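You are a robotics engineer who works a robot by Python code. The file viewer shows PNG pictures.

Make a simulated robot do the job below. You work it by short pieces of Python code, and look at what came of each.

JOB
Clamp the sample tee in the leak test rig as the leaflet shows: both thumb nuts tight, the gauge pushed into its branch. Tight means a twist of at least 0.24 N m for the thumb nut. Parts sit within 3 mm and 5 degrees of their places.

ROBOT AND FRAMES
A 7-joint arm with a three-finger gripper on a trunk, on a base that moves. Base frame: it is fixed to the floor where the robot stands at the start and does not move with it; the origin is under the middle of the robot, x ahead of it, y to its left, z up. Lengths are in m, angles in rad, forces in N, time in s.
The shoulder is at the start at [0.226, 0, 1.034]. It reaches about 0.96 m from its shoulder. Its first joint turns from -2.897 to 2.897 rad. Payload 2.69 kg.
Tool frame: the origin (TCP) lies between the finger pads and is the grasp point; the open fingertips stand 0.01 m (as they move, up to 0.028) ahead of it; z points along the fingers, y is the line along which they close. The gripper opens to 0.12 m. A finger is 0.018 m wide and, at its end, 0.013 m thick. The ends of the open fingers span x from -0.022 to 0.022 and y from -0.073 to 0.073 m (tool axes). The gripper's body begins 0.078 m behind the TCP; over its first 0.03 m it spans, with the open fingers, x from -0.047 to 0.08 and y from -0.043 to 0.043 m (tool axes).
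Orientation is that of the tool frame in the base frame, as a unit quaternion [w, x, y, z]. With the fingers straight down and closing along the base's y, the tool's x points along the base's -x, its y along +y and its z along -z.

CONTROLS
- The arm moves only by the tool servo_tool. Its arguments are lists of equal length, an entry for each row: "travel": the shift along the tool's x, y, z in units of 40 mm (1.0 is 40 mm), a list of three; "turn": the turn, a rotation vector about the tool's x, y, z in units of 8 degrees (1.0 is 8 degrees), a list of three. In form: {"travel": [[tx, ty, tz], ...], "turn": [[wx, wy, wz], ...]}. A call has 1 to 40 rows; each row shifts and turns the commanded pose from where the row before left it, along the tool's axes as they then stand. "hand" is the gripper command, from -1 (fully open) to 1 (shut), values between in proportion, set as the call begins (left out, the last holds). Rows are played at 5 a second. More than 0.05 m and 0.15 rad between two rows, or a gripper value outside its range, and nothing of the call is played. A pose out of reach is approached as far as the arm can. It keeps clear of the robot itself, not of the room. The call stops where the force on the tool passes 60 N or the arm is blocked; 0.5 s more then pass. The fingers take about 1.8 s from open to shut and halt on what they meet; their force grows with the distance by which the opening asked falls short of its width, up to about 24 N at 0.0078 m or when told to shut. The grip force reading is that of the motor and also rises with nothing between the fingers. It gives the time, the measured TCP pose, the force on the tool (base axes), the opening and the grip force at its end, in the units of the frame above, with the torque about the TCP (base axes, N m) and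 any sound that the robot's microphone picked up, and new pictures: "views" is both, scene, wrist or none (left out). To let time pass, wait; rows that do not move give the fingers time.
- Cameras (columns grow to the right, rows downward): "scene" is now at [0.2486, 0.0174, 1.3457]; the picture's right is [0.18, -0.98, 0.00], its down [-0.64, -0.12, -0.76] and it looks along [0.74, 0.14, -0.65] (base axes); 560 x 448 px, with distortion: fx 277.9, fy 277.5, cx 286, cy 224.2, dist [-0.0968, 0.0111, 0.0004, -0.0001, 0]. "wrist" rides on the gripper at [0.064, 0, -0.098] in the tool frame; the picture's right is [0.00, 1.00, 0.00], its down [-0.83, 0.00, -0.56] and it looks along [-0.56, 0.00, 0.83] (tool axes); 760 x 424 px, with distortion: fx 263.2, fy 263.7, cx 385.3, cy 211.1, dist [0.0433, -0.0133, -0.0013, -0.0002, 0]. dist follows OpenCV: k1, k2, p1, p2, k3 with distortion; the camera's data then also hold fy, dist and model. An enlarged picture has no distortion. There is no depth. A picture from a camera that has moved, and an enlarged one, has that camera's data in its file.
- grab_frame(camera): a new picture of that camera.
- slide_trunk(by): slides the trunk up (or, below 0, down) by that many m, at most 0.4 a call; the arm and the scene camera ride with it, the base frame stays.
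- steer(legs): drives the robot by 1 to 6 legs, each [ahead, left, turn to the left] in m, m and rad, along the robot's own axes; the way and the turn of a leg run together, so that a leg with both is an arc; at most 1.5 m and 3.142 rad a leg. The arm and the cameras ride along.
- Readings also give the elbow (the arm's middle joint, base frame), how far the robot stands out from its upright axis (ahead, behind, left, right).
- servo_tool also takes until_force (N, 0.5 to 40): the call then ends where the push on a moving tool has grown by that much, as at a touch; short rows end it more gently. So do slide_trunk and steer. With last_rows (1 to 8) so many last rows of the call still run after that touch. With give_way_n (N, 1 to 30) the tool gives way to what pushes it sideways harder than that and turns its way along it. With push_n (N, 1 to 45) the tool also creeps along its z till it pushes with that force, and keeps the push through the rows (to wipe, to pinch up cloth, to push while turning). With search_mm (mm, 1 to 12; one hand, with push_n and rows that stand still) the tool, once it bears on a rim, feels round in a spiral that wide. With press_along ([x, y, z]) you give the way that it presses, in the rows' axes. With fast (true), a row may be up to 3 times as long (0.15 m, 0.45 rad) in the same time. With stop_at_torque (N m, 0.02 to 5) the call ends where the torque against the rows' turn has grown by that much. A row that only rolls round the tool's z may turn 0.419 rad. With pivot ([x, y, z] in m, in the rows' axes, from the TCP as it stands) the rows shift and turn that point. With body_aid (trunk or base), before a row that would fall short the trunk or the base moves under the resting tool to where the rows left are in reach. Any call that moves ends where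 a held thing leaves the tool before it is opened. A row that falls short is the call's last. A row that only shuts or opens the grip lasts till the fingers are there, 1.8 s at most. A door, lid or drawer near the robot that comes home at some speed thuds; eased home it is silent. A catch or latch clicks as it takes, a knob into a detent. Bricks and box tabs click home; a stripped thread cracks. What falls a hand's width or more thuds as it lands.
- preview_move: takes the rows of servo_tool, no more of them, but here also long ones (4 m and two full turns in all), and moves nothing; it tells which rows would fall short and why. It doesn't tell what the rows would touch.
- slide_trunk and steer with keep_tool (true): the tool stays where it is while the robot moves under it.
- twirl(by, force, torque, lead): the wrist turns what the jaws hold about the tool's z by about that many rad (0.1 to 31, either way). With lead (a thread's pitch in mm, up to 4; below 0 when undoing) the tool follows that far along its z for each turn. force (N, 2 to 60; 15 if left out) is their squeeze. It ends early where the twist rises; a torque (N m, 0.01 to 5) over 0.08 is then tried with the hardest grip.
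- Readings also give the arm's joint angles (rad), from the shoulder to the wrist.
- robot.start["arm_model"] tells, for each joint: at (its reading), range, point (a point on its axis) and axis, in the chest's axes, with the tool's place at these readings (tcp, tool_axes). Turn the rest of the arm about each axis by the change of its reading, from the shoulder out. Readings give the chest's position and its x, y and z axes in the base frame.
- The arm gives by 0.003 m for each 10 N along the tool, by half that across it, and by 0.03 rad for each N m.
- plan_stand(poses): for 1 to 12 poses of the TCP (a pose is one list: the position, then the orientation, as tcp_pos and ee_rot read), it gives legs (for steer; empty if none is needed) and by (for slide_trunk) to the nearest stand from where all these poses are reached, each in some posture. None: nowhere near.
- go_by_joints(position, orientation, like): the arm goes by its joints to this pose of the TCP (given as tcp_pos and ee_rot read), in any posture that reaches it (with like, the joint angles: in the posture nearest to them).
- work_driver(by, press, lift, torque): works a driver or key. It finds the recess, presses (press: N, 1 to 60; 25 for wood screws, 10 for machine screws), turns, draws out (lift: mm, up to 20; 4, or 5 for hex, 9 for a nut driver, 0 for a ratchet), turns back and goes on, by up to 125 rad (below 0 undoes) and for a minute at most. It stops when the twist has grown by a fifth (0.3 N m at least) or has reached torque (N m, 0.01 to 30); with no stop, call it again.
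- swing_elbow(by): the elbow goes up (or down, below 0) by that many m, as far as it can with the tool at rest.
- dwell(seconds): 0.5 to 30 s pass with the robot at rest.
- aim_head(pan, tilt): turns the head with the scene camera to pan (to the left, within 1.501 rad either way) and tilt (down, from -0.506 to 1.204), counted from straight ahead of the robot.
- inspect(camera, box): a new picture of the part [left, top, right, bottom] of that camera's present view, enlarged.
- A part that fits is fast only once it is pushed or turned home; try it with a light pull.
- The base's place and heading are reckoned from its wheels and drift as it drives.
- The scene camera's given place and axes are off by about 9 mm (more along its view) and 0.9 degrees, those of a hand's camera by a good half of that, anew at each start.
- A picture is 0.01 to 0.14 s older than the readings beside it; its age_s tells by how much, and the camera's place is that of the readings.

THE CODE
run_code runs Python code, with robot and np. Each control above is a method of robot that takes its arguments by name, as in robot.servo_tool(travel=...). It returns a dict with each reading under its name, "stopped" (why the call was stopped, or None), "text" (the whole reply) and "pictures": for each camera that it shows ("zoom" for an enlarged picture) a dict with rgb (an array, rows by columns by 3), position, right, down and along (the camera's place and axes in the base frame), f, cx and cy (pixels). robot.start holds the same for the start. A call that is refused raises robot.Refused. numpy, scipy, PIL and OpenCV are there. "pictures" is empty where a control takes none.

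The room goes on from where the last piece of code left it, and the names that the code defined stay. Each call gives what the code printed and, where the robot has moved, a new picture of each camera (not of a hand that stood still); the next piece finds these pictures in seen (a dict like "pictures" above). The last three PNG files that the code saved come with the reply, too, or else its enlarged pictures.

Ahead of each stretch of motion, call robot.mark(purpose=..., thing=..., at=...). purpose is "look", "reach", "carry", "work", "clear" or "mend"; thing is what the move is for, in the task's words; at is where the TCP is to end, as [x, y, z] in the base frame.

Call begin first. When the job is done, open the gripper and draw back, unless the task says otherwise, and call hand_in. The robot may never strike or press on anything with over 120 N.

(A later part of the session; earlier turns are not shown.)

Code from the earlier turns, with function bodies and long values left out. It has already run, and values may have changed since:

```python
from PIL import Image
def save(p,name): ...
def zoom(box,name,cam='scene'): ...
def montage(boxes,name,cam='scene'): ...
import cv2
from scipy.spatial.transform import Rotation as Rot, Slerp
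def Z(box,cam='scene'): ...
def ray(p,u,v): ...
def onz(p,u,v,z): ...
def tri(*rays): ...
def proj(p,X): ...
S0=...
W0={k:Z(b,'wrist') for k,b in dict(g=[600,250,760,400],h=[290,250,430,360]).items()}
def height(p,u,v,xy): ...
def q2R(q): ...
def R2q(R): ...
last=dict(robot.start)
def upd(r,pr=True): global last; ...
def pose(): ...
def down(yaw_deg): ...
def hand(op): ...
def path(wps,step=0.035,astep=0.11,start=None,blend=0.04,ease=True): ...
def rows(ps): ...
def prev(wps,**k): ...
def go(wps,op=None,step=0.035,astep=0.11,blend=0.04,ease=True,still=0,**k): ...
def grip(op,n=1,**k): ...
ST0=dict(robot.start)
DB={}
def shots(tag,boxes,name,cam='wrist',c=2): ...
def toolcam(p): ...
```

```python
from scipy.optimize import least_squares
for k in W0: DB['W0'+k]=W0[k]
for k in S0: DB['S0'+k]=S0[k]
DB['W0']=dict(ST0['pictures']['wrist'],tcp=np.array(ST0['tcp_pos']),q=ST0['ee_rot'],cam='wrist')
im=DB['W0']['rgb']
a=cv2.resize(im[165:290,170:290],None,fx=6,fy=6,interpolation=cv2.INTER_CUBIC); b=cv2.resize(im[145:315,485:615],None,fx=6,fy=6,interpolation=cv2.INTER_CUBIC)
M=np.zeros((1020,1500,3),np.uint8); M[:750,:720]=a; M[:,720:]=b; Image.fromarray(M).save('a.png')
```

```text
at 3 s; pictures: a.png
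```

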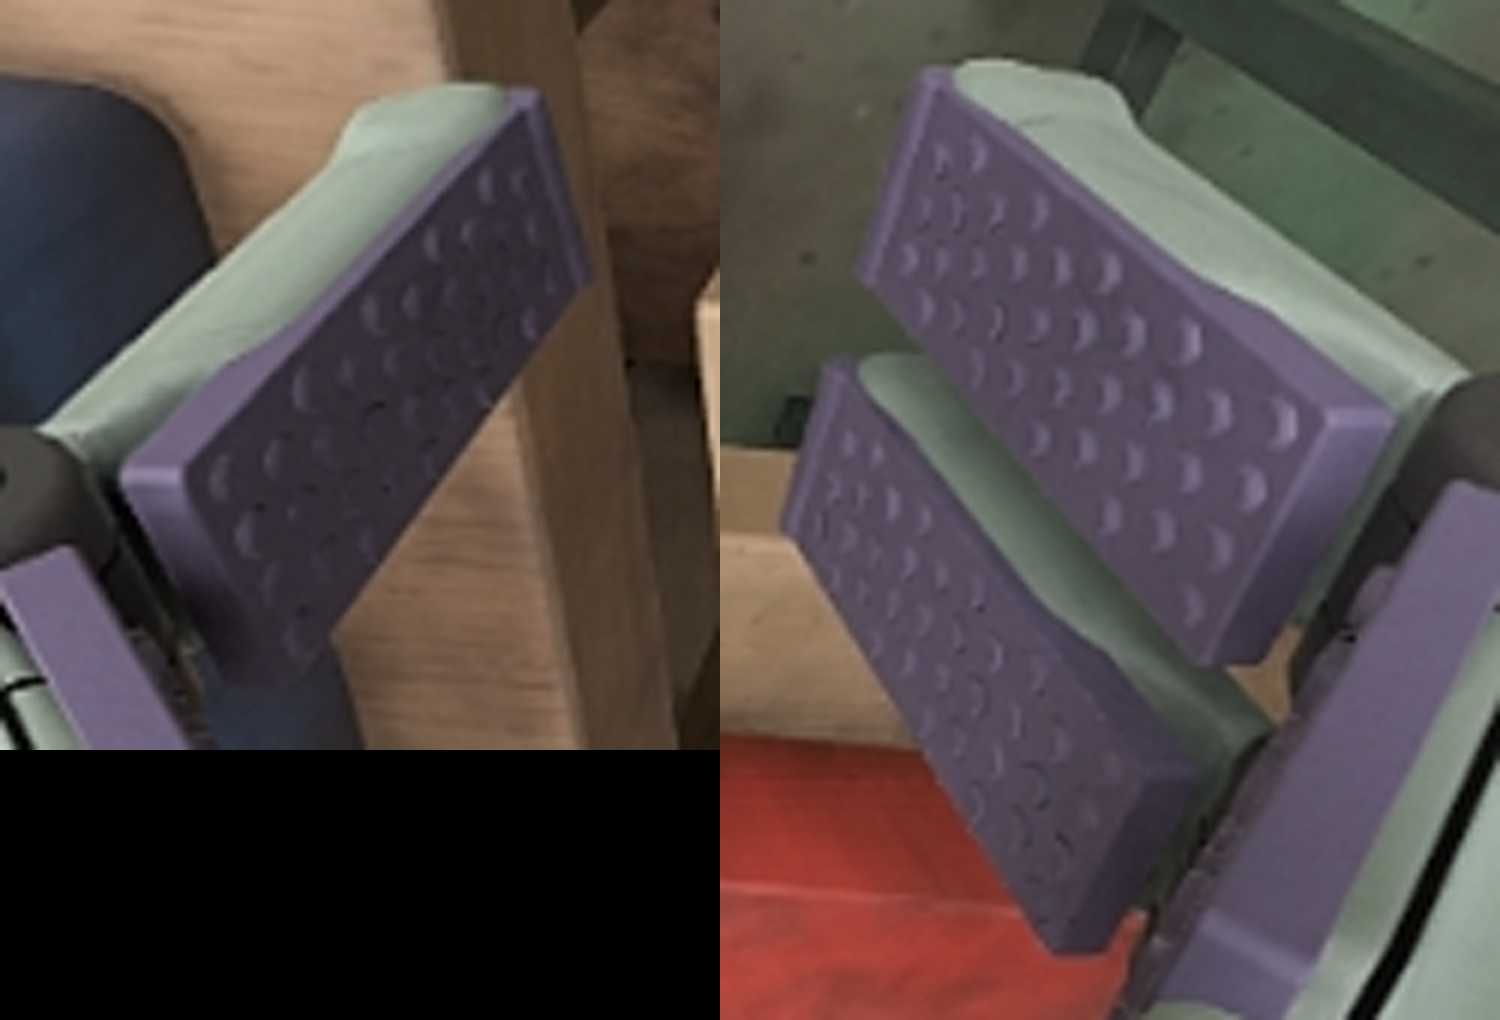

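```python
sa=0.5565; ca=np.sqrt(1-sa*sa)
MR=np.array([[0,1,0],[-ca,0,-sa],[-sa,0,ca]]).T   # cam axes in tool (columns)
MP=np.array([0.064,0,-0.098])
def camR(p): return Rot.from_matrix(np.array([p['right'],p['down'],p['along']]).T).as_matrix()
def toolof(p):
    R=camR(p)@MR.T; return np.array(p['position'])-R@MP,R
CAL={'wrist':np.zeros(6),'scene':np.zeros(6)}
def cor(p,cal=None):
    c=(cal or CAL)[p['cam']]
    if '_R' not in p: p['_R']=camR(p)
    R=p['_R']; R2=R@Rot.from_rotvec(c[3:]).as_matrix()
    q=dict(p); q['position']=np.array(p['position'])+R@c[:3]; q['right'],q['down'],q['along']=R2.T; return q
OBS=[('spig','s1b3',272,168),('spig','w12',359,289),('pinL','s1b3',156,121),('pinL','w12',660,249),('pinR','s1b3',383,162),('pinR','w12',448,243),
('studR','s1b0',274,133),('studR','w13',441,381),('bh1','S0bar',311,254),('bh1','W0g',619,338),('bh1','w13',691,67),('bh2','S0bar',355,80),('bh2','w13',564,255),
('seal','s11',239,255),('seal','w11',380,218),('teeN','S0tee',233,286),('teeN','w13',341,354),('gauge','S0g',398,172),('gauge','W0g',556,198),('nut1','S0nut',414,147),('nut1','W0g',741,177),
('bolt','s1b2',503,270),('bolt','W0h',455,108),('FL','S0rig',80,262),('FL','w12',699,82),('FL','W0g',546,287),('FR','S0rig',458,340),('FR','w12',83,63),('BL','S0rig',130,128),('BL','w12',508,372)]
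def up6(x0,y0,u,v): return x0+(u+.5)/6-.5,y0+(v+.5)/6-.5
FO=[]  # pic, u,v, finger, xsign, tip?, gapkey
for f,pic,pts in [('S','f10',[(438,53),(452,175),(325,258),(352,398)]),('A','f11',[(259,41),(238,175),(389,224),(351,386)]),('B','f12',[(231,41),(214,153),(333,265),(304,390)])]:
    for i,(u,v) in enumerate(pts): FO.append((pic,u,v,f,1-2*(i%2),i<2,0.0647))
for f,o,pts in [('S',(170,165),[(541,90),(594,281),(185,470),(277,696)]),('A',(485,145),[(200,68),(137,277),(607,410),(483,665)]),('B',(485,145),[(108,360),(61,530),(428,775),(337,952)])]:
    for i,(u,v) in enumerate(pts): FO.append(('W0',*up6(*o,u,v),f,1-2*(i%2),i<2,0.12))
PT={}; ZT={}; EXTRA=[]
def BA(show=True):
    names=sorted({o[0] for o in OBS}); gaps=sorted({f[6] for f in FO})
    X0=[tri(*[ray(cor(DB[o[1]]),o[2],o[3]) for o in OBS if o[0]==n])[0] for n in names]
    x0=np.r_[CAL['wrist'],CAL['scene'],0.013,0.009,0.04,0,[0.02]*len(gaps),np.ravel(X0)]
    def un(x): return {'wrist':x[:6],'scene':x[6:12]},x[12:16],dict(zip(gaps,x[16:16+len(gaps)])),dict(zip(names,x[16+len(gaps):].reshape(-1,3)))
    def res(x,det=False):
        cal,(fc,hw,pl,dg),zt,P=un(x); out=[]; C={k:cor(DB[k],cal) for k in {o[1] for o in OBS}|{f[0] for f in FO}}
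        def e(k,X,u,v):
            p=C[k]; d=(X-p['position'])@p['along']; return (proj(p,X)[0]-[u,v])/p['f']*d
        for n,k,u,v in OBS:
            ee=e(k,P[n],u,v); out+=list(ee/0.0005)
            if det and np.abs(ee).max()>0.0007: print('  res',n,k,ee*1000)
        for k,u,v,f,s,tip,g in FO:
            t,R=toolof(DB[k]); X=np.array([{'S':0,'A':fc,'B':-fc}[f]+s*hw,(g/2+dg)*(-1 if f=='S' else 1),zt[g]-(0 if tip else pl)])
            ee=e(k,t+R@X,u,v); out+=list(ee/0.0005)
            if det and np.abs(ee).max()>0.0007: print('  fres',k,f,s,tip,ee*1000)
        out+=list(x[:3]/0.004)+list(x[3:6]/0.008)+list(x[6:9]/0.008)+list(x[9:12]/0.014)+[(fc-.013)/.0005,(hw-.009)/.001,dg/.0007,(zt[0.12]-.01)/.0007]
        for fn in EXTRA: out+=list(fn(P))
        return np.array(out)
    s=least_squares(res,x0,loss='soft_l1',x_scale=0.001); cal,fp,zt,P=un(s.x); CAL.update(cal); PT.update(P); ZT.update(zt)
    if show:
        res(s.x,True); sd=np.sqrt(np.diag(np.linalg.inv(s.jac.T@s.jac)))
        print(CAL,'\nsd',sd[:12],'\n',fp,zt)
        for i,n in enumerate(names): print(n,P[n],sd[16+len(gaps)+3*i:][:3])
BA()
```

```text
res FL S0rig [-0.1501  0.7157]
  fres f10 S 1 False [0.8173 0.2384]
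  fres f10 S -1 False [1.0967 0.8893]
  fres f11 A 1 False [-0.9303 -0.0798]
  fres f11 A -1 False [-0.966   0.3241]
  fres f12 B 1 False [-0.7252  0.2733]
  fres f12 B -1 False [-0.7583  0.5955]
  fres W0 S -1 False [1.1043 0.2871]
  fres W0 B 1 True [ 0.7449 -0.1314]
{'wrist': array([-0.0014,  0.0028, -0.0071,  0.0198,  0.0105, -0.0045]), 'scene': array([-0.0021, -0.0044, -0.0024,  0.0043, -0.0152,  0.0168])} 
sd [0.0006 0.0007 0.0015 0.0042 0.0036 0.0023 0.0053 0.0033 0.0041 0.005  0.0088 0.0036] 
 [0.0129 0.0088 0.0473 0.0007] {0.0647: np.float64(0.026123754248046277), 0.12: np.float64(0.010165331448999436)}
BL [0.784 0.079 0.871] [0.0015 0.0026 0.0027]
FL [0.6857 0.0897 0.8703] [0.0012 0.0024 0.0025]
FR [ 0.6681 -0.0821  0.87  ] [0.0011 0.0013 0.0026]
bh1 [0.7483 0.1799 0.867 ] [0.0014 0.0033 0.0028]
bh2 [0.8706 0.1889 0.8658] [0.0022 0.0039 0.0031]
bolt [ 0.52   -0.4204  0.8721] [0.0026 0.0008 0.0024]
gauge [ 0.5378 -0.0491  0.9164] [0.0015 0.0016 0.002 ]
nut1 [0.5824 0.1176 0.8728] [0.0016 0.0025 0.0025]
pinL [0.6976 0.0259 0.9359] [0.0011 0.0019 0.0021]
pinR [ 0.6926 -0.0228  0.9357] [0.0011 0.0016 0.0021]
seal [ 0.7174 -0.1785  0.8641] [0.0018 0.0008 0.0034]
spig [ 0.7322 -0.0016  0.8929] [0.0012 0.0019 0.0025]
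studR [ 0.7272 -0.0641  1.0261] [0.0015 0.0014 0.0018]
teeN [0.9416 0.0867 0.8716] [0.003  0.0033 0.0034]
at 3 s; pictures: none, as the robot has not moved
```

```python
def BA(show=True):
    names=sorted({o[0] for o in OBS}); gaps=sorted({f[6] for f in FO}); ng=len(gaps); NF=5
    X0=[tri(*[ray(cor(DB[o[1]]),o[2],o[3]) for o in OBS if o[0]==n])[0] for n in names]
    x0=np.r_[CAL['wrist'],CAL['scene'],0.013,0.009,0.04,0,0,[0.02]*ng,np.ravel(X0)]
    def un(x): return {'wrist':x[:6],'scene':x[6:12]},x[12:12+NF],dict(zip(gaps,x[12+NF:12+NF+ng])),dict(zip(names,x[12+NF+ng:].reshape(-1,3)))
    TO={f[0]:toolof(DB[f[0]]) for f in FO}
    def res(x,det=False):
        cal,(fc,hw,pl,dg,dg2),zt,P=un(x); out=[]; C={k:cor(DB[k],cal) for k in {o[1] for o in OBS}|{f[0] for f in FO}}
        def e(k,X,u,v):
            p=C[k]; d=(X-p['position'])@p['along']; return (proj(p,X)[0]-[u,v])/p['f']*d
        for n,k,u,v in OBS:
            ee=e(k,P[n],u,v); out+=list(ee/0.0004)
            if det and np.abs(ee).max()>0.0007: print('  res',n,k,ee*1000)
        for k,u,v,f,s,tip,g in FO:
            t,R=TO[k]; X=np.array([{'S':0,'A':fc,'B':-fc}[f]+s*hw,(g/2+(dg if tip else dg2))*(-1 if f=='S' else 1),zt[g]-(0 if tip else pl)])
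            ee=e(k,t+R@X,u,v); out+=list(ee/0.0005)
            if det and np.abs(ee).max()>0.0007: print('  fres',k,f,s,tip,ee*1000)
        out+=list(x[:3]/0.003)+list(x[3:6]/0.007)+list(x[6:9]/0.007)+list(x[9:12]/0.012)+[(fc-.013)/.0005,(hw-.009)/.001,dg/.0007,dg2/.002,(zt[0.12]-.01)/.0007]
        for fn in EXTRA: out+=list(fn(P))
        return np.array(out)
    s=least_squares(res,x0,x_scale=0.001); cal,fp,zt,P=un(s.x); CAL.update(cal); PT.update(P); ZT.update(zt)
    if show:
        res(s.x,True); sd=np.sqrt(np.diag(np.linalg.inv(s.jac.T@s.jac)))
        print(CAL,'\nsd',sd[:12],'\n',fp,{k:round(float(v),4) for k,v in zt.items()},'cost',s.cost)
        for i,n in enumerate(names): print(n,P[n],sd[12+NF+ng+3*i:][:3])
EXTRA=[lambda P:[(P['FL'][2]-P['FR'][2])/.0004,(P['FL'][2]-P['BL'][2])/.0004,(P['bh1'][2]-P['bh2'][2])/.0002,(P['pinL'][2]-P['pinR'][2])/.0002]]
BA()
p=cor(DB['w11']); z=PT['seal'][2]
print('seal OD',np.linalg.norm(onz(p,262,220,z)-onz(p,498,215,z)),'ID',np.linalg.norm(onz(p,302,220,z)-onz(p,458,217,z)))
f=onz(p,383,116,z); print('seal front top',f,'bottom',height(p,383,97,f[:2]))
p=cor(DB['w12']); z=PT['spig'][2]
print('spig top d',np.linalg.norm(onz(p,318,292,z)-onz(p,400,282,z)))
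p=cor(DB['f10']); print('block corners',onz(p,475,140,.858),onz(p,490,285,.858), 'screw',onz(p,557,355,.858))
p=cor(DB['f11']); print('tray corner',onz(p,150,82,.895))
print('gold knob',tri(ray(cor(DB['w10']),380,98),ray(cor(DB['s12']),328,220)))
```

```text
{'wrist': array([-0.0002,  0.0009, -0.0067,  0.0088,  0.0022, -0.0046]), 'scene': array([-0.0028,  0.0017,  0.0049,  0.0132, -0.0067,  0.0119])} 
sd [0.0003 0.0005 0.001  0.0027 0.0022 0.0017 0.003  0.0021 0.0024 0.0032 0.0045 0.0023] 
 [0.013  0.0088 0.0458 0.0001 0.0019] {0.0647: 0.0262, 0.12: 0.0103} cost 21.61237174440443
BL [0.7845 0.0744 0.872 ] [0.0008 0.0015 0.0017]
FL [0.6867 0.0846 0.8716] [0.0007 0.0015 0.0017]
FR [ 0.6688 -0.0846  0.8717] [0.0007 0.0008 0.0017]
bh1 [0.7492 0.1738 0.8679] [0.0009 0.002  0.0019]
bh2 [0.8698 0.182  0.8679] [0.0011 0.002  0.0019]
bolt [ 0.5238 -0.422   0.871 ] [0.0018 0.0006 0.0017]
gauge [ 0.5397 -0.0513  0.916 ] [0.0009 0.001  0.0014]
nut1 [0.5843 0.1127 0.8728] [0.0009 0.0016 0.0017]
pinL [0.6975 0.0223 0.9365] [0.0007 0.0013 0.0015]
pinR [ 0.6925 -0.0256  0.9366] [0.0007 0.001  0.0015]
seal [ 0.717  -0.18    0.8675] [0.0012 0.0005 0.0022]
spig [ 0.7321 -0.0052  0.8946] [0.0008 0.0012 0.0017]
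studR [ 0.7255 -0.0659  1.0266] [0.0011 0.001  0.0013]
teeN [0.9398 0.0812 0.8748] [0.0017 0.0018 0.0021]
seal OD 0.0415390327153765 ID 0.027470203723683428
seal front top [ 0.6973 -0.179   0.8675] bottom [ 0.6972 -0.1785  0.86  ]
spig top d 0.022092191660302928
block corners [ 0.7148 -0.261   0.858 ] [ 0.7611 -0.2652  0.858 ] screw [ 0.7879 -0.2499  0.858 ]
tray corner [ 0.6685 -0.1664  0.895 ]
gold knob (array([ 0.7345, -0.2846,  0.9563]), [0.0013, 0.0013])
at 3 s; pictures: none, as the robot has not moved
```

```python
from PIL import ImageDraw
def overlay(p,polys,name=None,scale=1,col=(255,0,255)):
    im=Image.fromarray(np.asarray(p['rgb']).astype(np.uint8))
    if scale!=1: im=im.resize((im.width*scale,im.height*scale),Image.BICUBIC)
    d=ImageDraw.Draw(im); c=cor(p)
    for X in polys:
        uv=(proj(c,np.array(X))+.5)*scale-.5
        if len(uv)==1: d.ellipse([uv[0,0]-2,uv[0,1]-2,uv[0,0]+2,uv[0,1]+2],outline=col)
        else: d.line([tuple(x) for x in uv],fill=col)
    if name: im.save(name)
    return im
def circ(c,r,n=(0,0,1),k=48):
    n=np.array(n,float); n/=np.linalg.norm(n); a=np.cross(n,[0.3,0.5,0.81]); a/=np.linalg.norm(a); b=np.cross(n,a); t=np.linspace(0,2*np.pi,k+1)
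    return np.array(c)+r*(np.outer(np.cos(t),a)+np.outer(np.sin(t),b))
t,R=toolof(DB['f10'])
def rect(x0,x1,y,z): return [t+R@np.array(v) for v in [(x0,-y,z),(x1,-y,z),(x1,y,z),(x0,y,z),(x0,-y,z)]]
p=shots('s1c',[[400,70,560,260]],'a.png','scene')[0]
polys=[rect(-.033,.033,.043,-.088),rect(-.033,.033,.043,-.14),circ(t+R@[0,0,-.145],.035),circ(t+R@[0,0,-.165],.035),[t,t+R@[0,0,-.235]],rect(-.022,.022,.0323,.026)]
overlay(DB['s10'],polys,'a.png',2); overlay(p,polys,'b.png',2)
```

```text
s1c tile 560 445
at 3 s; pictures: a.png, b.png
```

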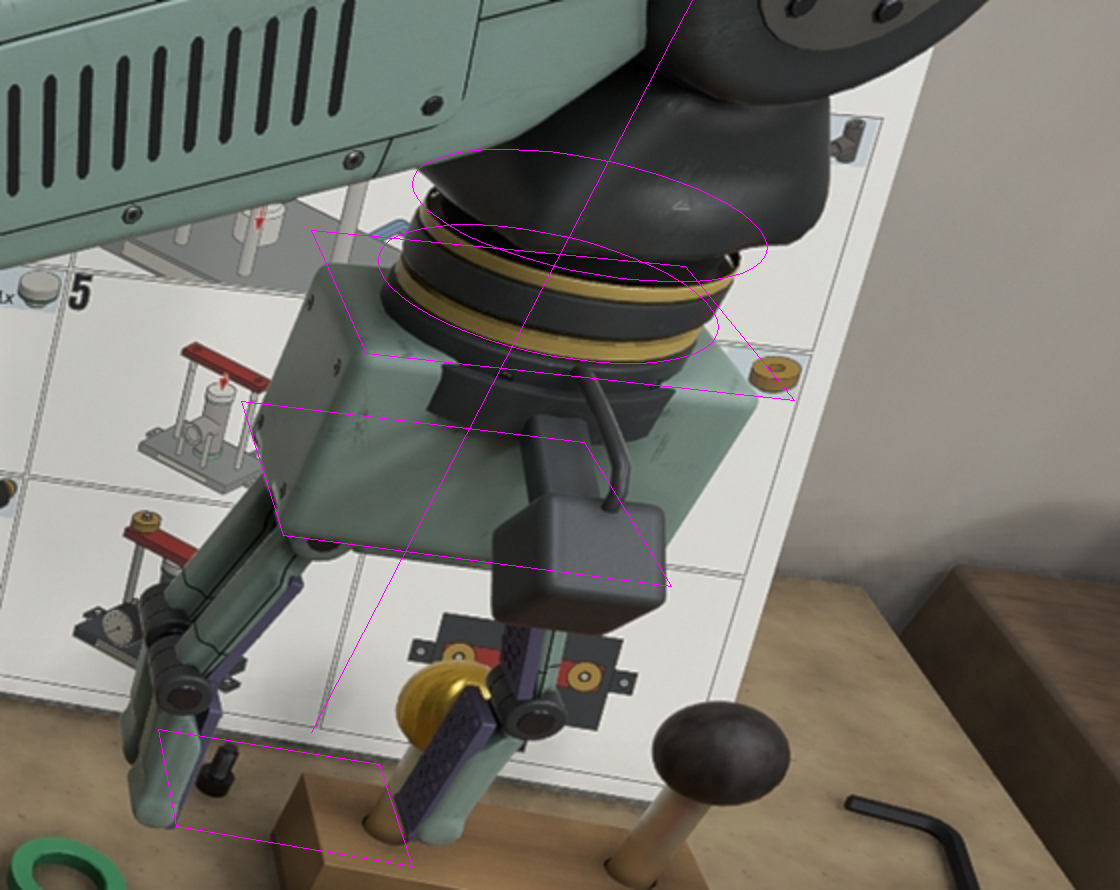

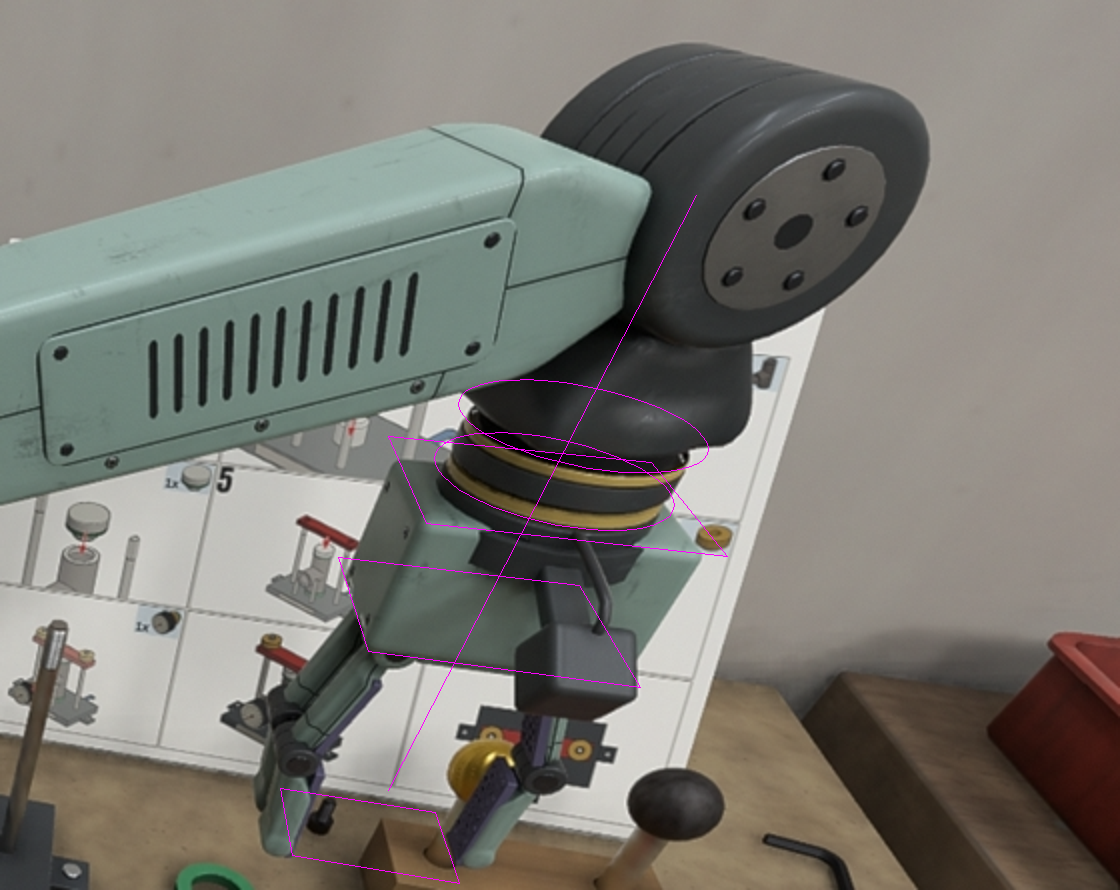

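```python
LOG=[]
def pose():
    p=robot.grab_frame(camera='wrist')['pictures']['wrist']; t,R=toolof(p); return t,Rot.from_matrix(R)
def rep():
    t,R=pose(); Rr=q2R(last['ee_rot']); d=R.inv().apply(np.array(last['tcp_pos'])-t); w=(R.inv()*Rr).as_rotvec(); LOG.append(np.r_[d,w])
    print('  pose',t,'axes z',R.apply([0,0,1]),'y',R.apply([0,1,0]),'| read-cam',d*1000,w*1000)
rep()
YAW=-6.0
r=go([([0.717,-0.180,0.925],down(YAW))],op=0.06); rep()
shots('w2',[[300,100,480,200],[500,60,760,205],[180,150,400,273],[560,130,760,310]],'a.png')
shots('s2',[[380,215,460,279]],'b.png','scene')
```

```text
pose [ 0.6478 -0.1991  1.0105] axes z [-0.0011  0.0017 -1.    ] y [0.0796 0.9968 0.0016] | read-cam [-0.9959  0.2089  0.2217] [ 1.5719 -1.2159  4.3776]
t 4.8 tcp [0.7185, -0.1804, 0.9253] q [0.0, 0.056, 0.998, 0.001] F [-0.7, -0.4, -0.5] T [-0.01, -0.01, -0.02] gap 0.0595 gf 0.0 
  j [-0.494, 1.78, 1.443, 1.651, 1.351, 1.682, 2.072] elb [0.5525, 0.1354, 1.1137] stop None ["joints allow a turn about the tool's z of: [0.873, -5.236]"]
  pose [ 0.7187 -0.1816  0.9254] axes z [-0.0004  0.0043 -1.    ] y [0.1064 0.9943 0.0042] | read-cam [0.3197 1.165  0.1494] [ 2.1903 -0.7907  5.4861]
w2 tile 760 422
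s2 tile 560 445
at 5 s; pictures: scene, wrist, a.png, b.png
```

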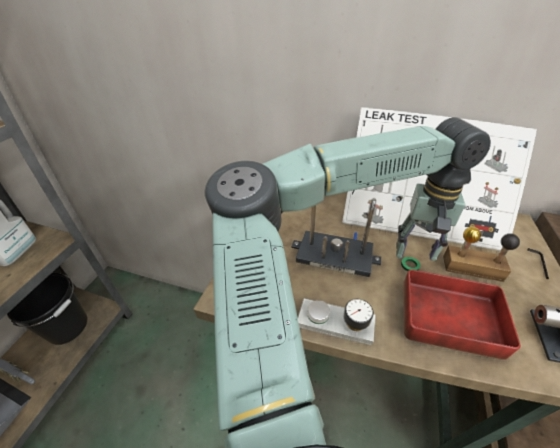

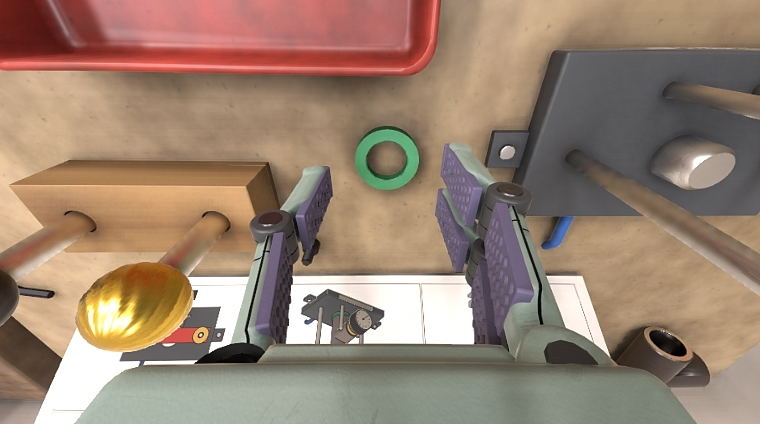

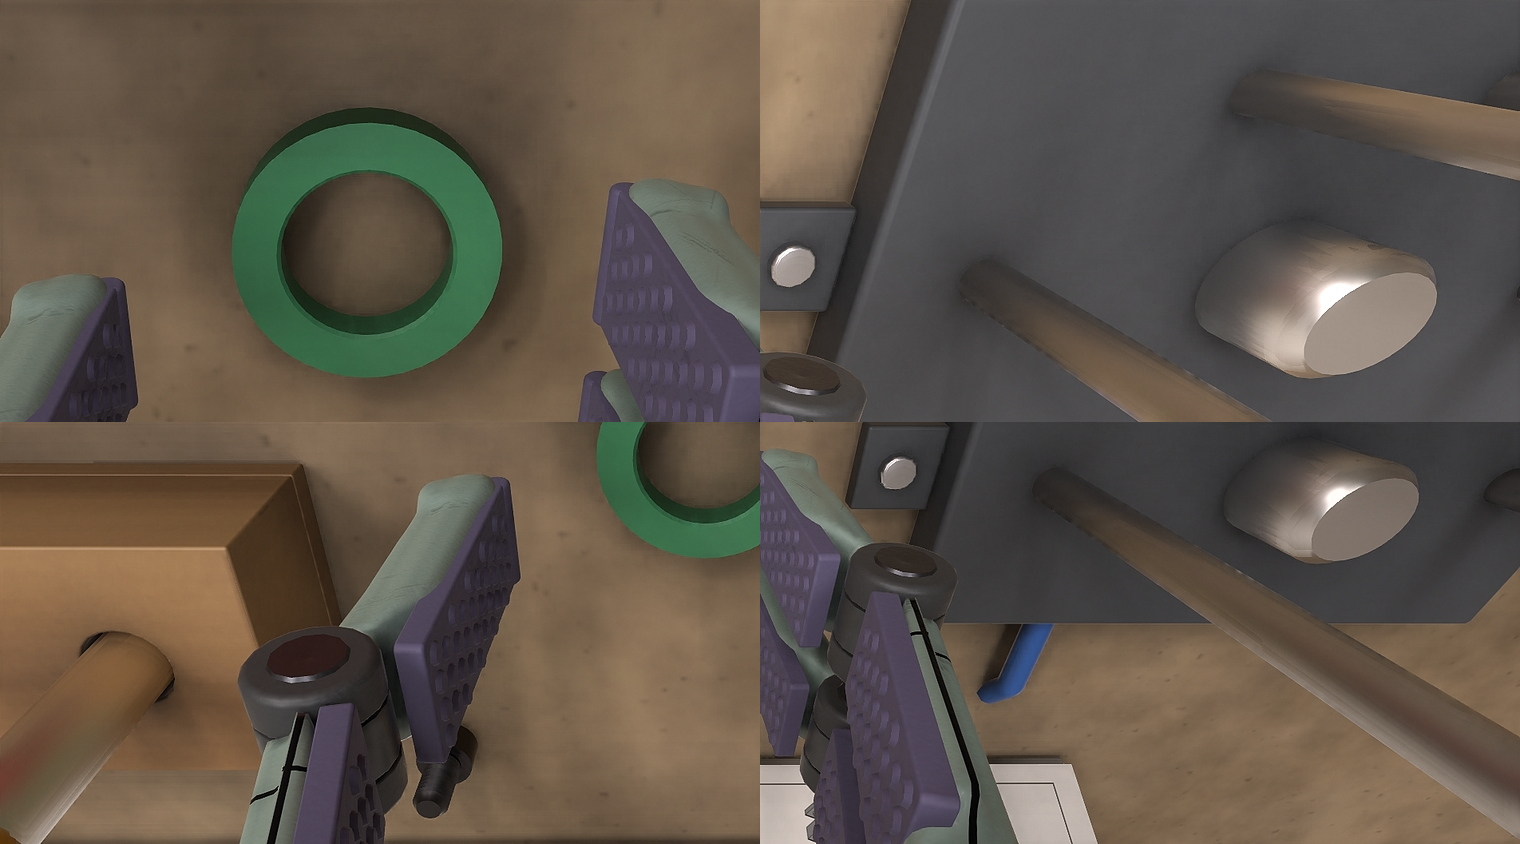

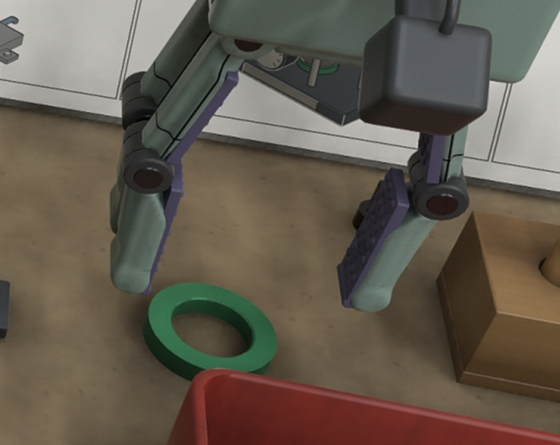

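```python
from scipy.ndimage import map_coordinates, gaussian_filter
def edges(p,uv,nrm,w):
    im=gaussian_filter(np.asarray(p['rgb']).astype(float),(1,1,0)); H,W=im.shape[:2]
    s=np.arange(-w,w+.01,.25); out=[];g=[]
    for a,n in zip(uv,nrm):
        xy=a+np.outer(s,n)
        if xy.min()<1 or xy[:,0].max()>W-2 or xy[:,1].max()>H-2: out.append(a); g.append(0); continue
        v=np.stack([map_coordinates(im[...,c],[xy[:,1],xy[:,0]],order=1) for c in range(3)],1)
        d=gaussian_filter(np.linalg.norm(np.gradient(v,axis=0),axis=1),2)*4; i=d.argmax(); out.append(xy[i]); g.append(d[i] if 1<i<len(s)-2 else 0)
    return np.array(out),np.array(g)
def onplane(p,u,v,c,n):
    o,d=ray(p,u,v); return o+d*((np.array(c)-o)@n)/(d@n)
def fitc(key,c,r,n=(0,0,1),w=8,uv0=None,mask=None,fixr=False,pr=True,gmin=2.5):
    p=cor(DB[key]); n=np.array(n,float); n/=np.linalg.norm(n); c=np.array(c,float)
    if uv0 is not None: c=onplane(p,*uv0,c,n)
    a=np.cross(n,[0.3,0.5,0.81]); a/=np.linalg.norm(a); b=np.cross(n,a)
    for ww in (w,max(3,w/2),2.5):
        uv=proj(p,circ(c,r,n,120)); tg=np.gradient(uv,axis=0); nr=np.stack([tg[:,1],-tg[:,0]],1); nr/=np.linalg.norm(nr,axis=1)[:,None]
        e,g=edges(p,uv,nr,ww); ok=g>gmin
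        if mask: ok&=np.array([mask(*x) for x in e])
        X=np.array([onplane(p,u,v,c,n) for u,v in e[ok]])-c; xy=np.stack([X@a,X@b],1)
        s=least_squares(lambda x:np.hypot(xy[:,0]-x[0],xy[:,1]-x[1])-(r if fixr else x[2]),[0,0,r],loss='cauchy',f_scale=0.00015,x_scale=.001)
        c=c+a*s.x[0]+b*s.x[1]; r=r if fixr else s.x[2]
    uvc=proj(p,c)[0]
    if pr: print(key,'c',c,'r %.4f'%r,'n',ok.sum(),'med %.2f mm'%(1000*np.median(np.abs(s.fun))),'uv',uvc.round(1))
    return c,r,uvc
def setobs(n,k,uv):
    global OBS
    OBS=[o for o in OBS if not(o[0]==n and o[1]==k)]+[(n,k,float(uv[0]),float(uv[1]))]
for k,uv in [('w11',(380,218)),('w20',(367,252)),('s11',(239,255)),('s20',(211,328))]:
    c,r_,uvc=fitc(k,PT['seal'],0.0137,uv0=uv,w=5); setobs('seal',k,uvc)
for k,uv in [('w12',(359,289)),('w21',(611,323)),('s1b3',(272,168))]:
    c,r_,uvc=fitc(k,PT['spig'],0.0100,uv0=uv,w=6); setobs('spig',k,uvc)
setobs('earR','w21',(33,266)); setobs('earR','S0rig',(490,268)); setobs('BL','w23',(709,201))
BA()
```

```text
w11 c [ 0.7175 -0.1803  0.8675] r 0.0134 n 112 med 0.05 mm uv [378.6 221.5]
w20 c [ 0.7191 -0.1805  0.8675] r 0.0135 n 115 med 0.06 mm uv [365.8 255.2]
s11 c [ 0.7158 -0.1794  0.8675] r 0.0134 n 115 med 0.01 mm uv [237.9 258.6]
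s20 c [ 0.7158 -0.1794  0.8675] r 0.0134 n 121 med 0.01 mm uv [211.4 327.7]
w12 c [ 0.7322 -0.0053  0.8946] r 0.0105 n 118 med 0.01 mm uv [358.3 288.6]
w21 c [ 0.7333 -0.0045  0.8946] r 0.0106 n 119 med 0.00 mm uv [608.5 325.3]
s1b3 c [ 0.732  -0.0056  0.8946] r 0.0106 n 115 med 0.00 mm uv [273.7 167.4]
{'wrist': array([ 0.0003,  0.0003, -0.0067,  0.0041, -0.0016, -0.0048]), 'scene': array([-0.0019,  0.0052,  0.0089,  0.0187, -0.0055,  0.009 ])} 
sd [0.0003 0.0005 0.001  0.0019 0.0017 0.0013 0.0028 0.0019 0.002  0.0026 0.0042 0.0021] 
 [ 0.013   0.0088  0.0455 -0.      0.002 ] {0.0647: 0.026, 0.12: 0.0102} cost 26.428066721977633
BL [0.7856 0.073  0.8722] [0.0007 0.001  0.0013]
FL [0.6875 0.0828 0.8719] [0.0007 0.0011 0.0013]
FR [ 0.6697 -0.0852  0.8721] [0.0007 0.0006 0.0013]
bh1 [0.7499 0.1715 0.8682] [0.0008 0.0014 0.0015]
bh2 [0.8705 0.1801 0.8682] [0.001  0.0014 0.0015]
bolt [ 0.5276 -0.4227  0.869 ] [0.0015 0.0005 0.0015]
earR [ 0.7224 -0.1032  0.8663] [0.0007 0.0005 0.0015]
gauge [ 0.5409 -0.0521  0.9159] [0.0008 0.0009 0.0012]
nut1 [0.5853 0.1107 0.8728] [0.0009 0.0012 0.0014]
pinL [0.6978 0.0211 0.9367] [0.0007 0.0009 0.0013]
pinR [ 0.6928 -0.0265  0.9367] [0.0007 0.0008 0.0013]
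seal [ 0.72   -0.1808  0.8651] [0.0009 0.0003 0.0017]
spig [ 0.7326 -0.0066  0.8953] [0.0006 0.0008 0.0012]
studR [ 0.7252 -0.0663  1.0265] [0.001  0.0007 0.0012]
teeN [0.9406 0.0799 0.8753] [0.0015 0.0013 0.0017]
at 5 s; pictures: none, as the robot has not moved
```

```python
r=go([([0.720,-0.1808,0.892],down(YAW))],step=0.02); rep()
r=go([([0.720,-0.1808,0.881],down(YAW))],step=0.0015,ease=False,until_force=2.5); rep()
```

```text
t 6.1 tcp [0.7193, -0.1798, 0.8925] q [0.002, 0.055, 0.998, -0.003] F [-0.3, 0.0, 0.2] T [0.0, -0.01, 0.03] gap 0.0595 gf 0.1 
  j [-0.508, 1.737, 1.482, 1.682, 1.396, 1.632, 2.063] elb [0.5521, 0.142, 1.0969] stop None ["joints allow a turn about the tool's z of: [0.873, -5.236]"]
  pose [ 0.7187 -0.1819  0.8915] axes z [ 0.0027 -0.0057 -1.    ] y [ 0.1061  0.9943 -0.0054] | read-cam [-0.3749  2.0967 -0.9946] [ 0.3965 -0.9682  3.7975]
t 7.8 tcp [0.7215, -0.1793, 0.887] q [0.001, 0.055, 0.998, -0.002] F [-0.3, 0.1, 0.5] T [0.02, 0.02, 0.02] gap 0.0605 gf 0.0 
  j [-0.508, 1.731, 1.491, 1.682, 1.403, 1.627, 2.065] elb [0.5522, 0.1431, 1.0955] stop stopped in row 6: the force on the tool changed by as much as was asked; the commanded pose now lies on the row's line, as far along as the tool got ["joints allow a turn about the tool's z of: [0.873, -5.236]", "stopped in row 6: the force on the tool changed by as much as was asked; the commanded pose now lies on the row's line, as far along as the tool got"]
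  pose [ 0.7209 -0.1803  0.8879] axes z [ 0.0024 -0.0045 -1.    ] y [ 0.1048  0.9945 -0.0043] | read-cam [-0.4994  1.1103  0.8825] [-0.3532  0.6847  5.1613]
at 8 s; pictures: scene, wrist
```

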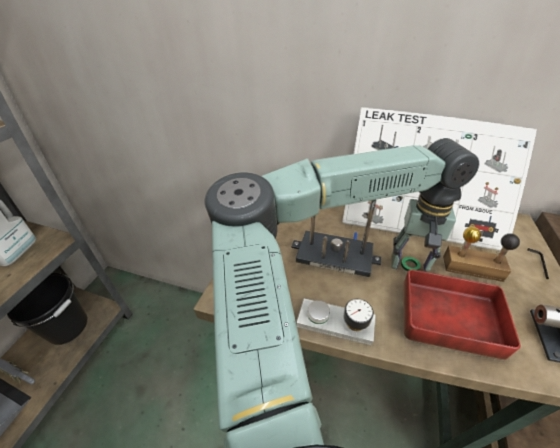

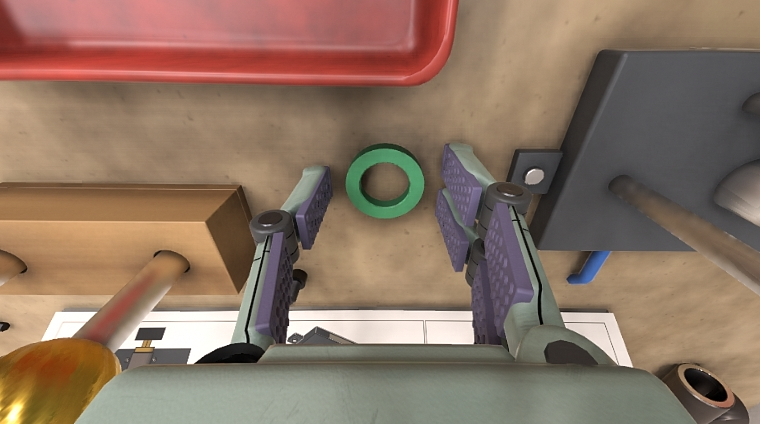

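```python
shots('w3',[[295,130,475,230],[500,130,680,230],[620,340,760,418],[580,30,760,130]],'a.png')
shots('s3',[[385,235,445,283]],'b.png','scene')
c,r_,uvc=fitc('w30',PT['seal'],0.0137,w=8); setobs('seal','w30',uvc)
fitc('w30',c,0.021,w=5)
for k in ['w31','w21']:
    c,r_,uvc=fitc(k,PT['earR'],0.0038,w=6); setobs('earR',k,uvc)
BA()
t,R=pose(); print('seal in tool',R.inv().apply(PT['seal']-t))
```

```text
w3 tile 760 422
s3 tile 560 445
w30 c [ 0.7208 -0.1808  0.8651] r 0.0137 n 111 med 0.05 mm uv [377.8 233.3]
w30 c [ 0.7214 -0.1808  0.8651] r 0.0212 n 121 med 0.03 mm uv [378.7 237. ]
w31 c [ 0.7226 -0.1032  0.8663] r 0.0044 n 57 med 0.08 mm uv [156.3 195.1]
w21 c [ 0.7227 -0.1032  0.8663] r 0.0046 n 121 med 0.06 mm uv [ 32.7 266.9]
  res BL w12 [-0.7027  0.0476]
{'wrist': array([ 0.0004,  0.0002, -0.0067,  0.0033, -0.002 , -0.0046]), 'scene': array([-0.0017,  0.0058,  0.0097,  0.0198, -0.0051,  0.0085])} 
sd [0.0002 0.0005 0.001  0.0016 0.0015 0.0013 0.0028 0.0018 0.0018 0.0024 0.0041 0.002 ] 
 [ 0.013   0.0088  0.0454 -0.      0.002 ] {0.0647: 0.026, 0.12: 0.0102} cost 27.512351339228484
BL [0.7856 0.0726 0.8724] [0.0007 0.0009 0.0013]
FL [0.6876 0.0824 0.8721] [0.0007 0.0009 0.0013]
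FR [ 0.6698 -0.0854  0.8723] [0.0007 0.0005 0.0013]
bh1 [0.7499 0.1709 0.8685] [0.0008 0.0013 0.0014]
bh2 [0.8704 0.1796 0.8685] [0.001  0.0013 0.0015]
bolt [ 0.5282 -0.4229  0.8686] [0.0014 0.0005 0.0015]
earR [ 0.7225 -0.1034  0.8665] [0.0007 0.0005 0.0014]
gauge [ 0.5411 -0.0522  0.9159] [0.0008 0.0008 0.0012]
nut1 [0.5855 0.1102 0.873 ] [0.0008 0.0011 0.0014]
pinL [0.6979 0.0208 0.9368] [0.0007 0.0008 0.0012]
pinR [ 0.6929 -0.0267  0.9368] [0.0007 0.0007 0.0012]
seal [ 0.7202 -0.1808  0.8654] [0.0009 0.0003 0.0016]
spig [ 0.7326 -0.0069  0.8955] [0.0006 0.0007 0.0012]
studR [ 0.7251 -0.0664  1.0266] [0.001  0.0007 0.0011]
teeN [0.9406 0.0795 0.8757] [0.0015 0.0012 0.0016]
seal in tool [ 0.0007 -0.0005  0.0225]
at 8 s; pictures: a.png, b.png
```

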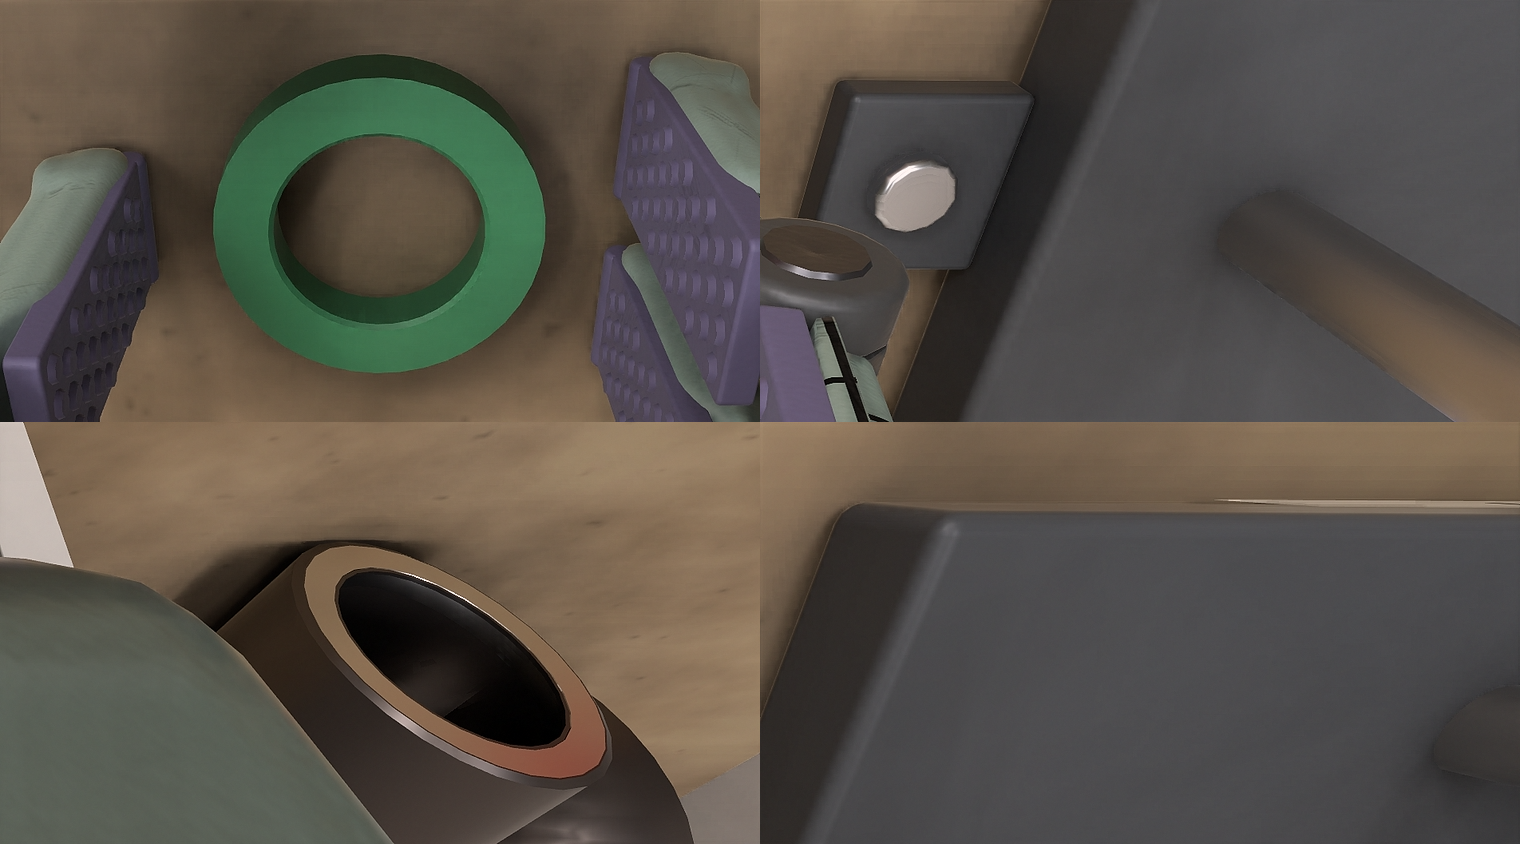

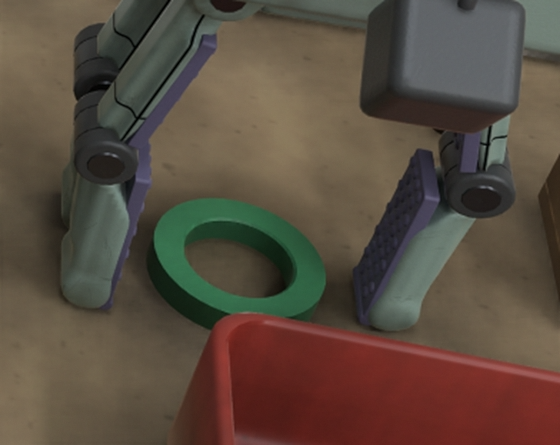

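```python
r=grip(0.035,n=1); rep()
shots('w4',[[295,130,475,230]],'a.png')
c,r_,uvc=fitc('w40',PT['seal'],0.0137,w=8)
```

```text
t 9.0 tcp [0.7205, -0.1794, 0.8886] q [0.002, 0.057, 0.998, -0.001] F [0.4, -0.2, 2.3] T [0.04, 0.0, 0.01] gap 0.0411 gf 14.4 
  j [-0.506, 1.733, 1.489, 1.681, 1.401, 1.63, 2.066] elb [0.5487, 0.1413, 1.0941] stop None ['mean force: [0.13, 0.92, 2.2]', "joints allow a turn about the tool's z of: [0.873, -5.236]"]
  pose [ 0.7207 -0.1792  0.8875] axes z [ 0.0021 -0.0023 -1.    ] y [ 0.1065  0.9943 -0.0021] | read-cam [ 0.2225 -0.1831 -1.1491] [-0.2688 -1.7427  7.3567]
w4 tile 760 422
w40 c [ 0.7195 -0.1792  0.8654] r 0.0135 n 109 med 0.05 mm uv [380.3 227.6]
at 9 s; pictures: scene, wrist, a.png
```

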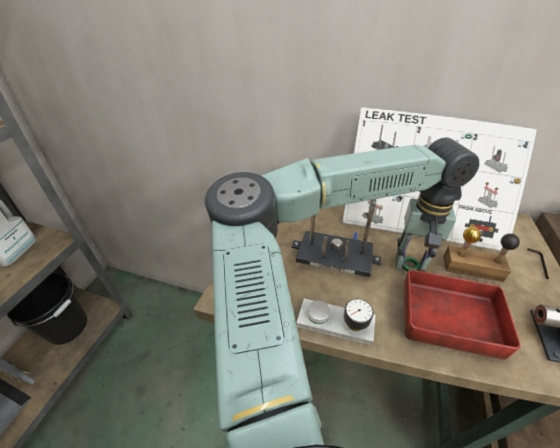

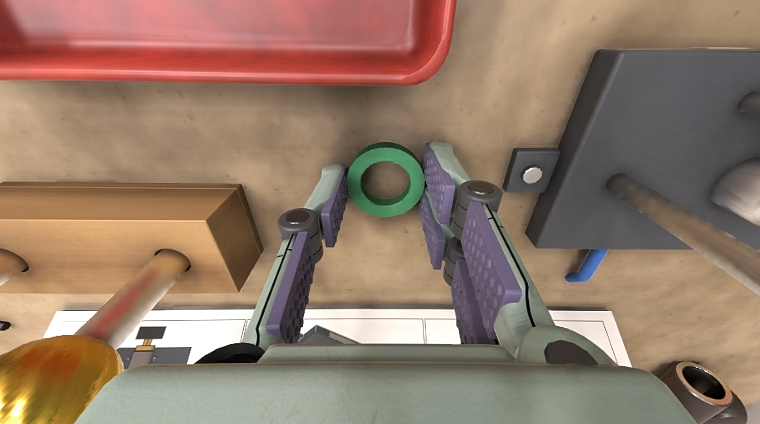

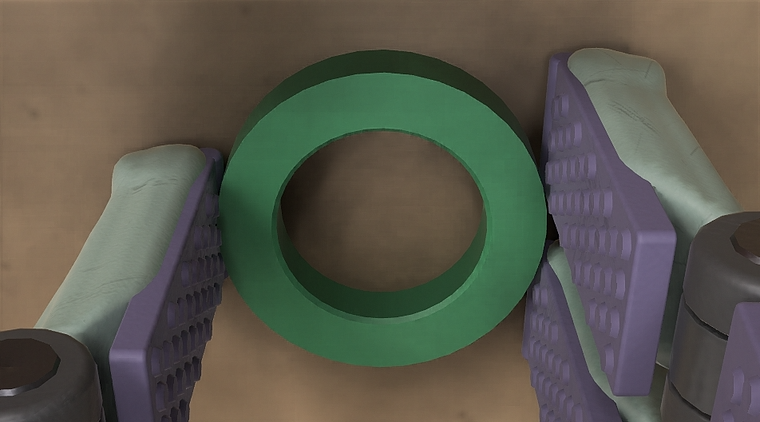

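```python
ZTAB=0.8595
robot.mark(purpose='carry',thing='green seal ring',at=[0.7326,-0.007,0.902])
r=go([([0.720,-0.175,1.09],down(YAW)),([0.7326,-0.007,1.09],None),([0.7326,-0.007,1.06],None)],blend=0.05); rep()
shots('w5',[[295,100,475,200],[295,135,475,235],[150,120,330,220],[440,120,620,220]],'a.png')
```

```text
t 12.3 tcp [0.7321, -0.0058, 1.0603] q [0.0, 0.052, 0.999, 0.003] F [-0.5, 1.2, -0.2] T [0.0, -0.02, 0.03] gap 0.0411 gf 14.2 
  j [-0.81, 1.922, 1.241, 1.522, 1.222, 1.901, 2.416] elb [0.4808, 0.2204, 1.1673] stop None ["joints allow a turn about the tool's z of: [0.524, -5.411]"]
  pose [ 0.7322 -0.0068  1.0604] axes z [ 0.0013  0.0053 -1.    ] y [0.0982 0.9951 0.0054] | read-cam [0.2118 0.9521 0.0555] [-0.5927  1.0472  5.6156]
w5 tile 760 422
at 12 s; pictures: scene, wrist, a.png
```

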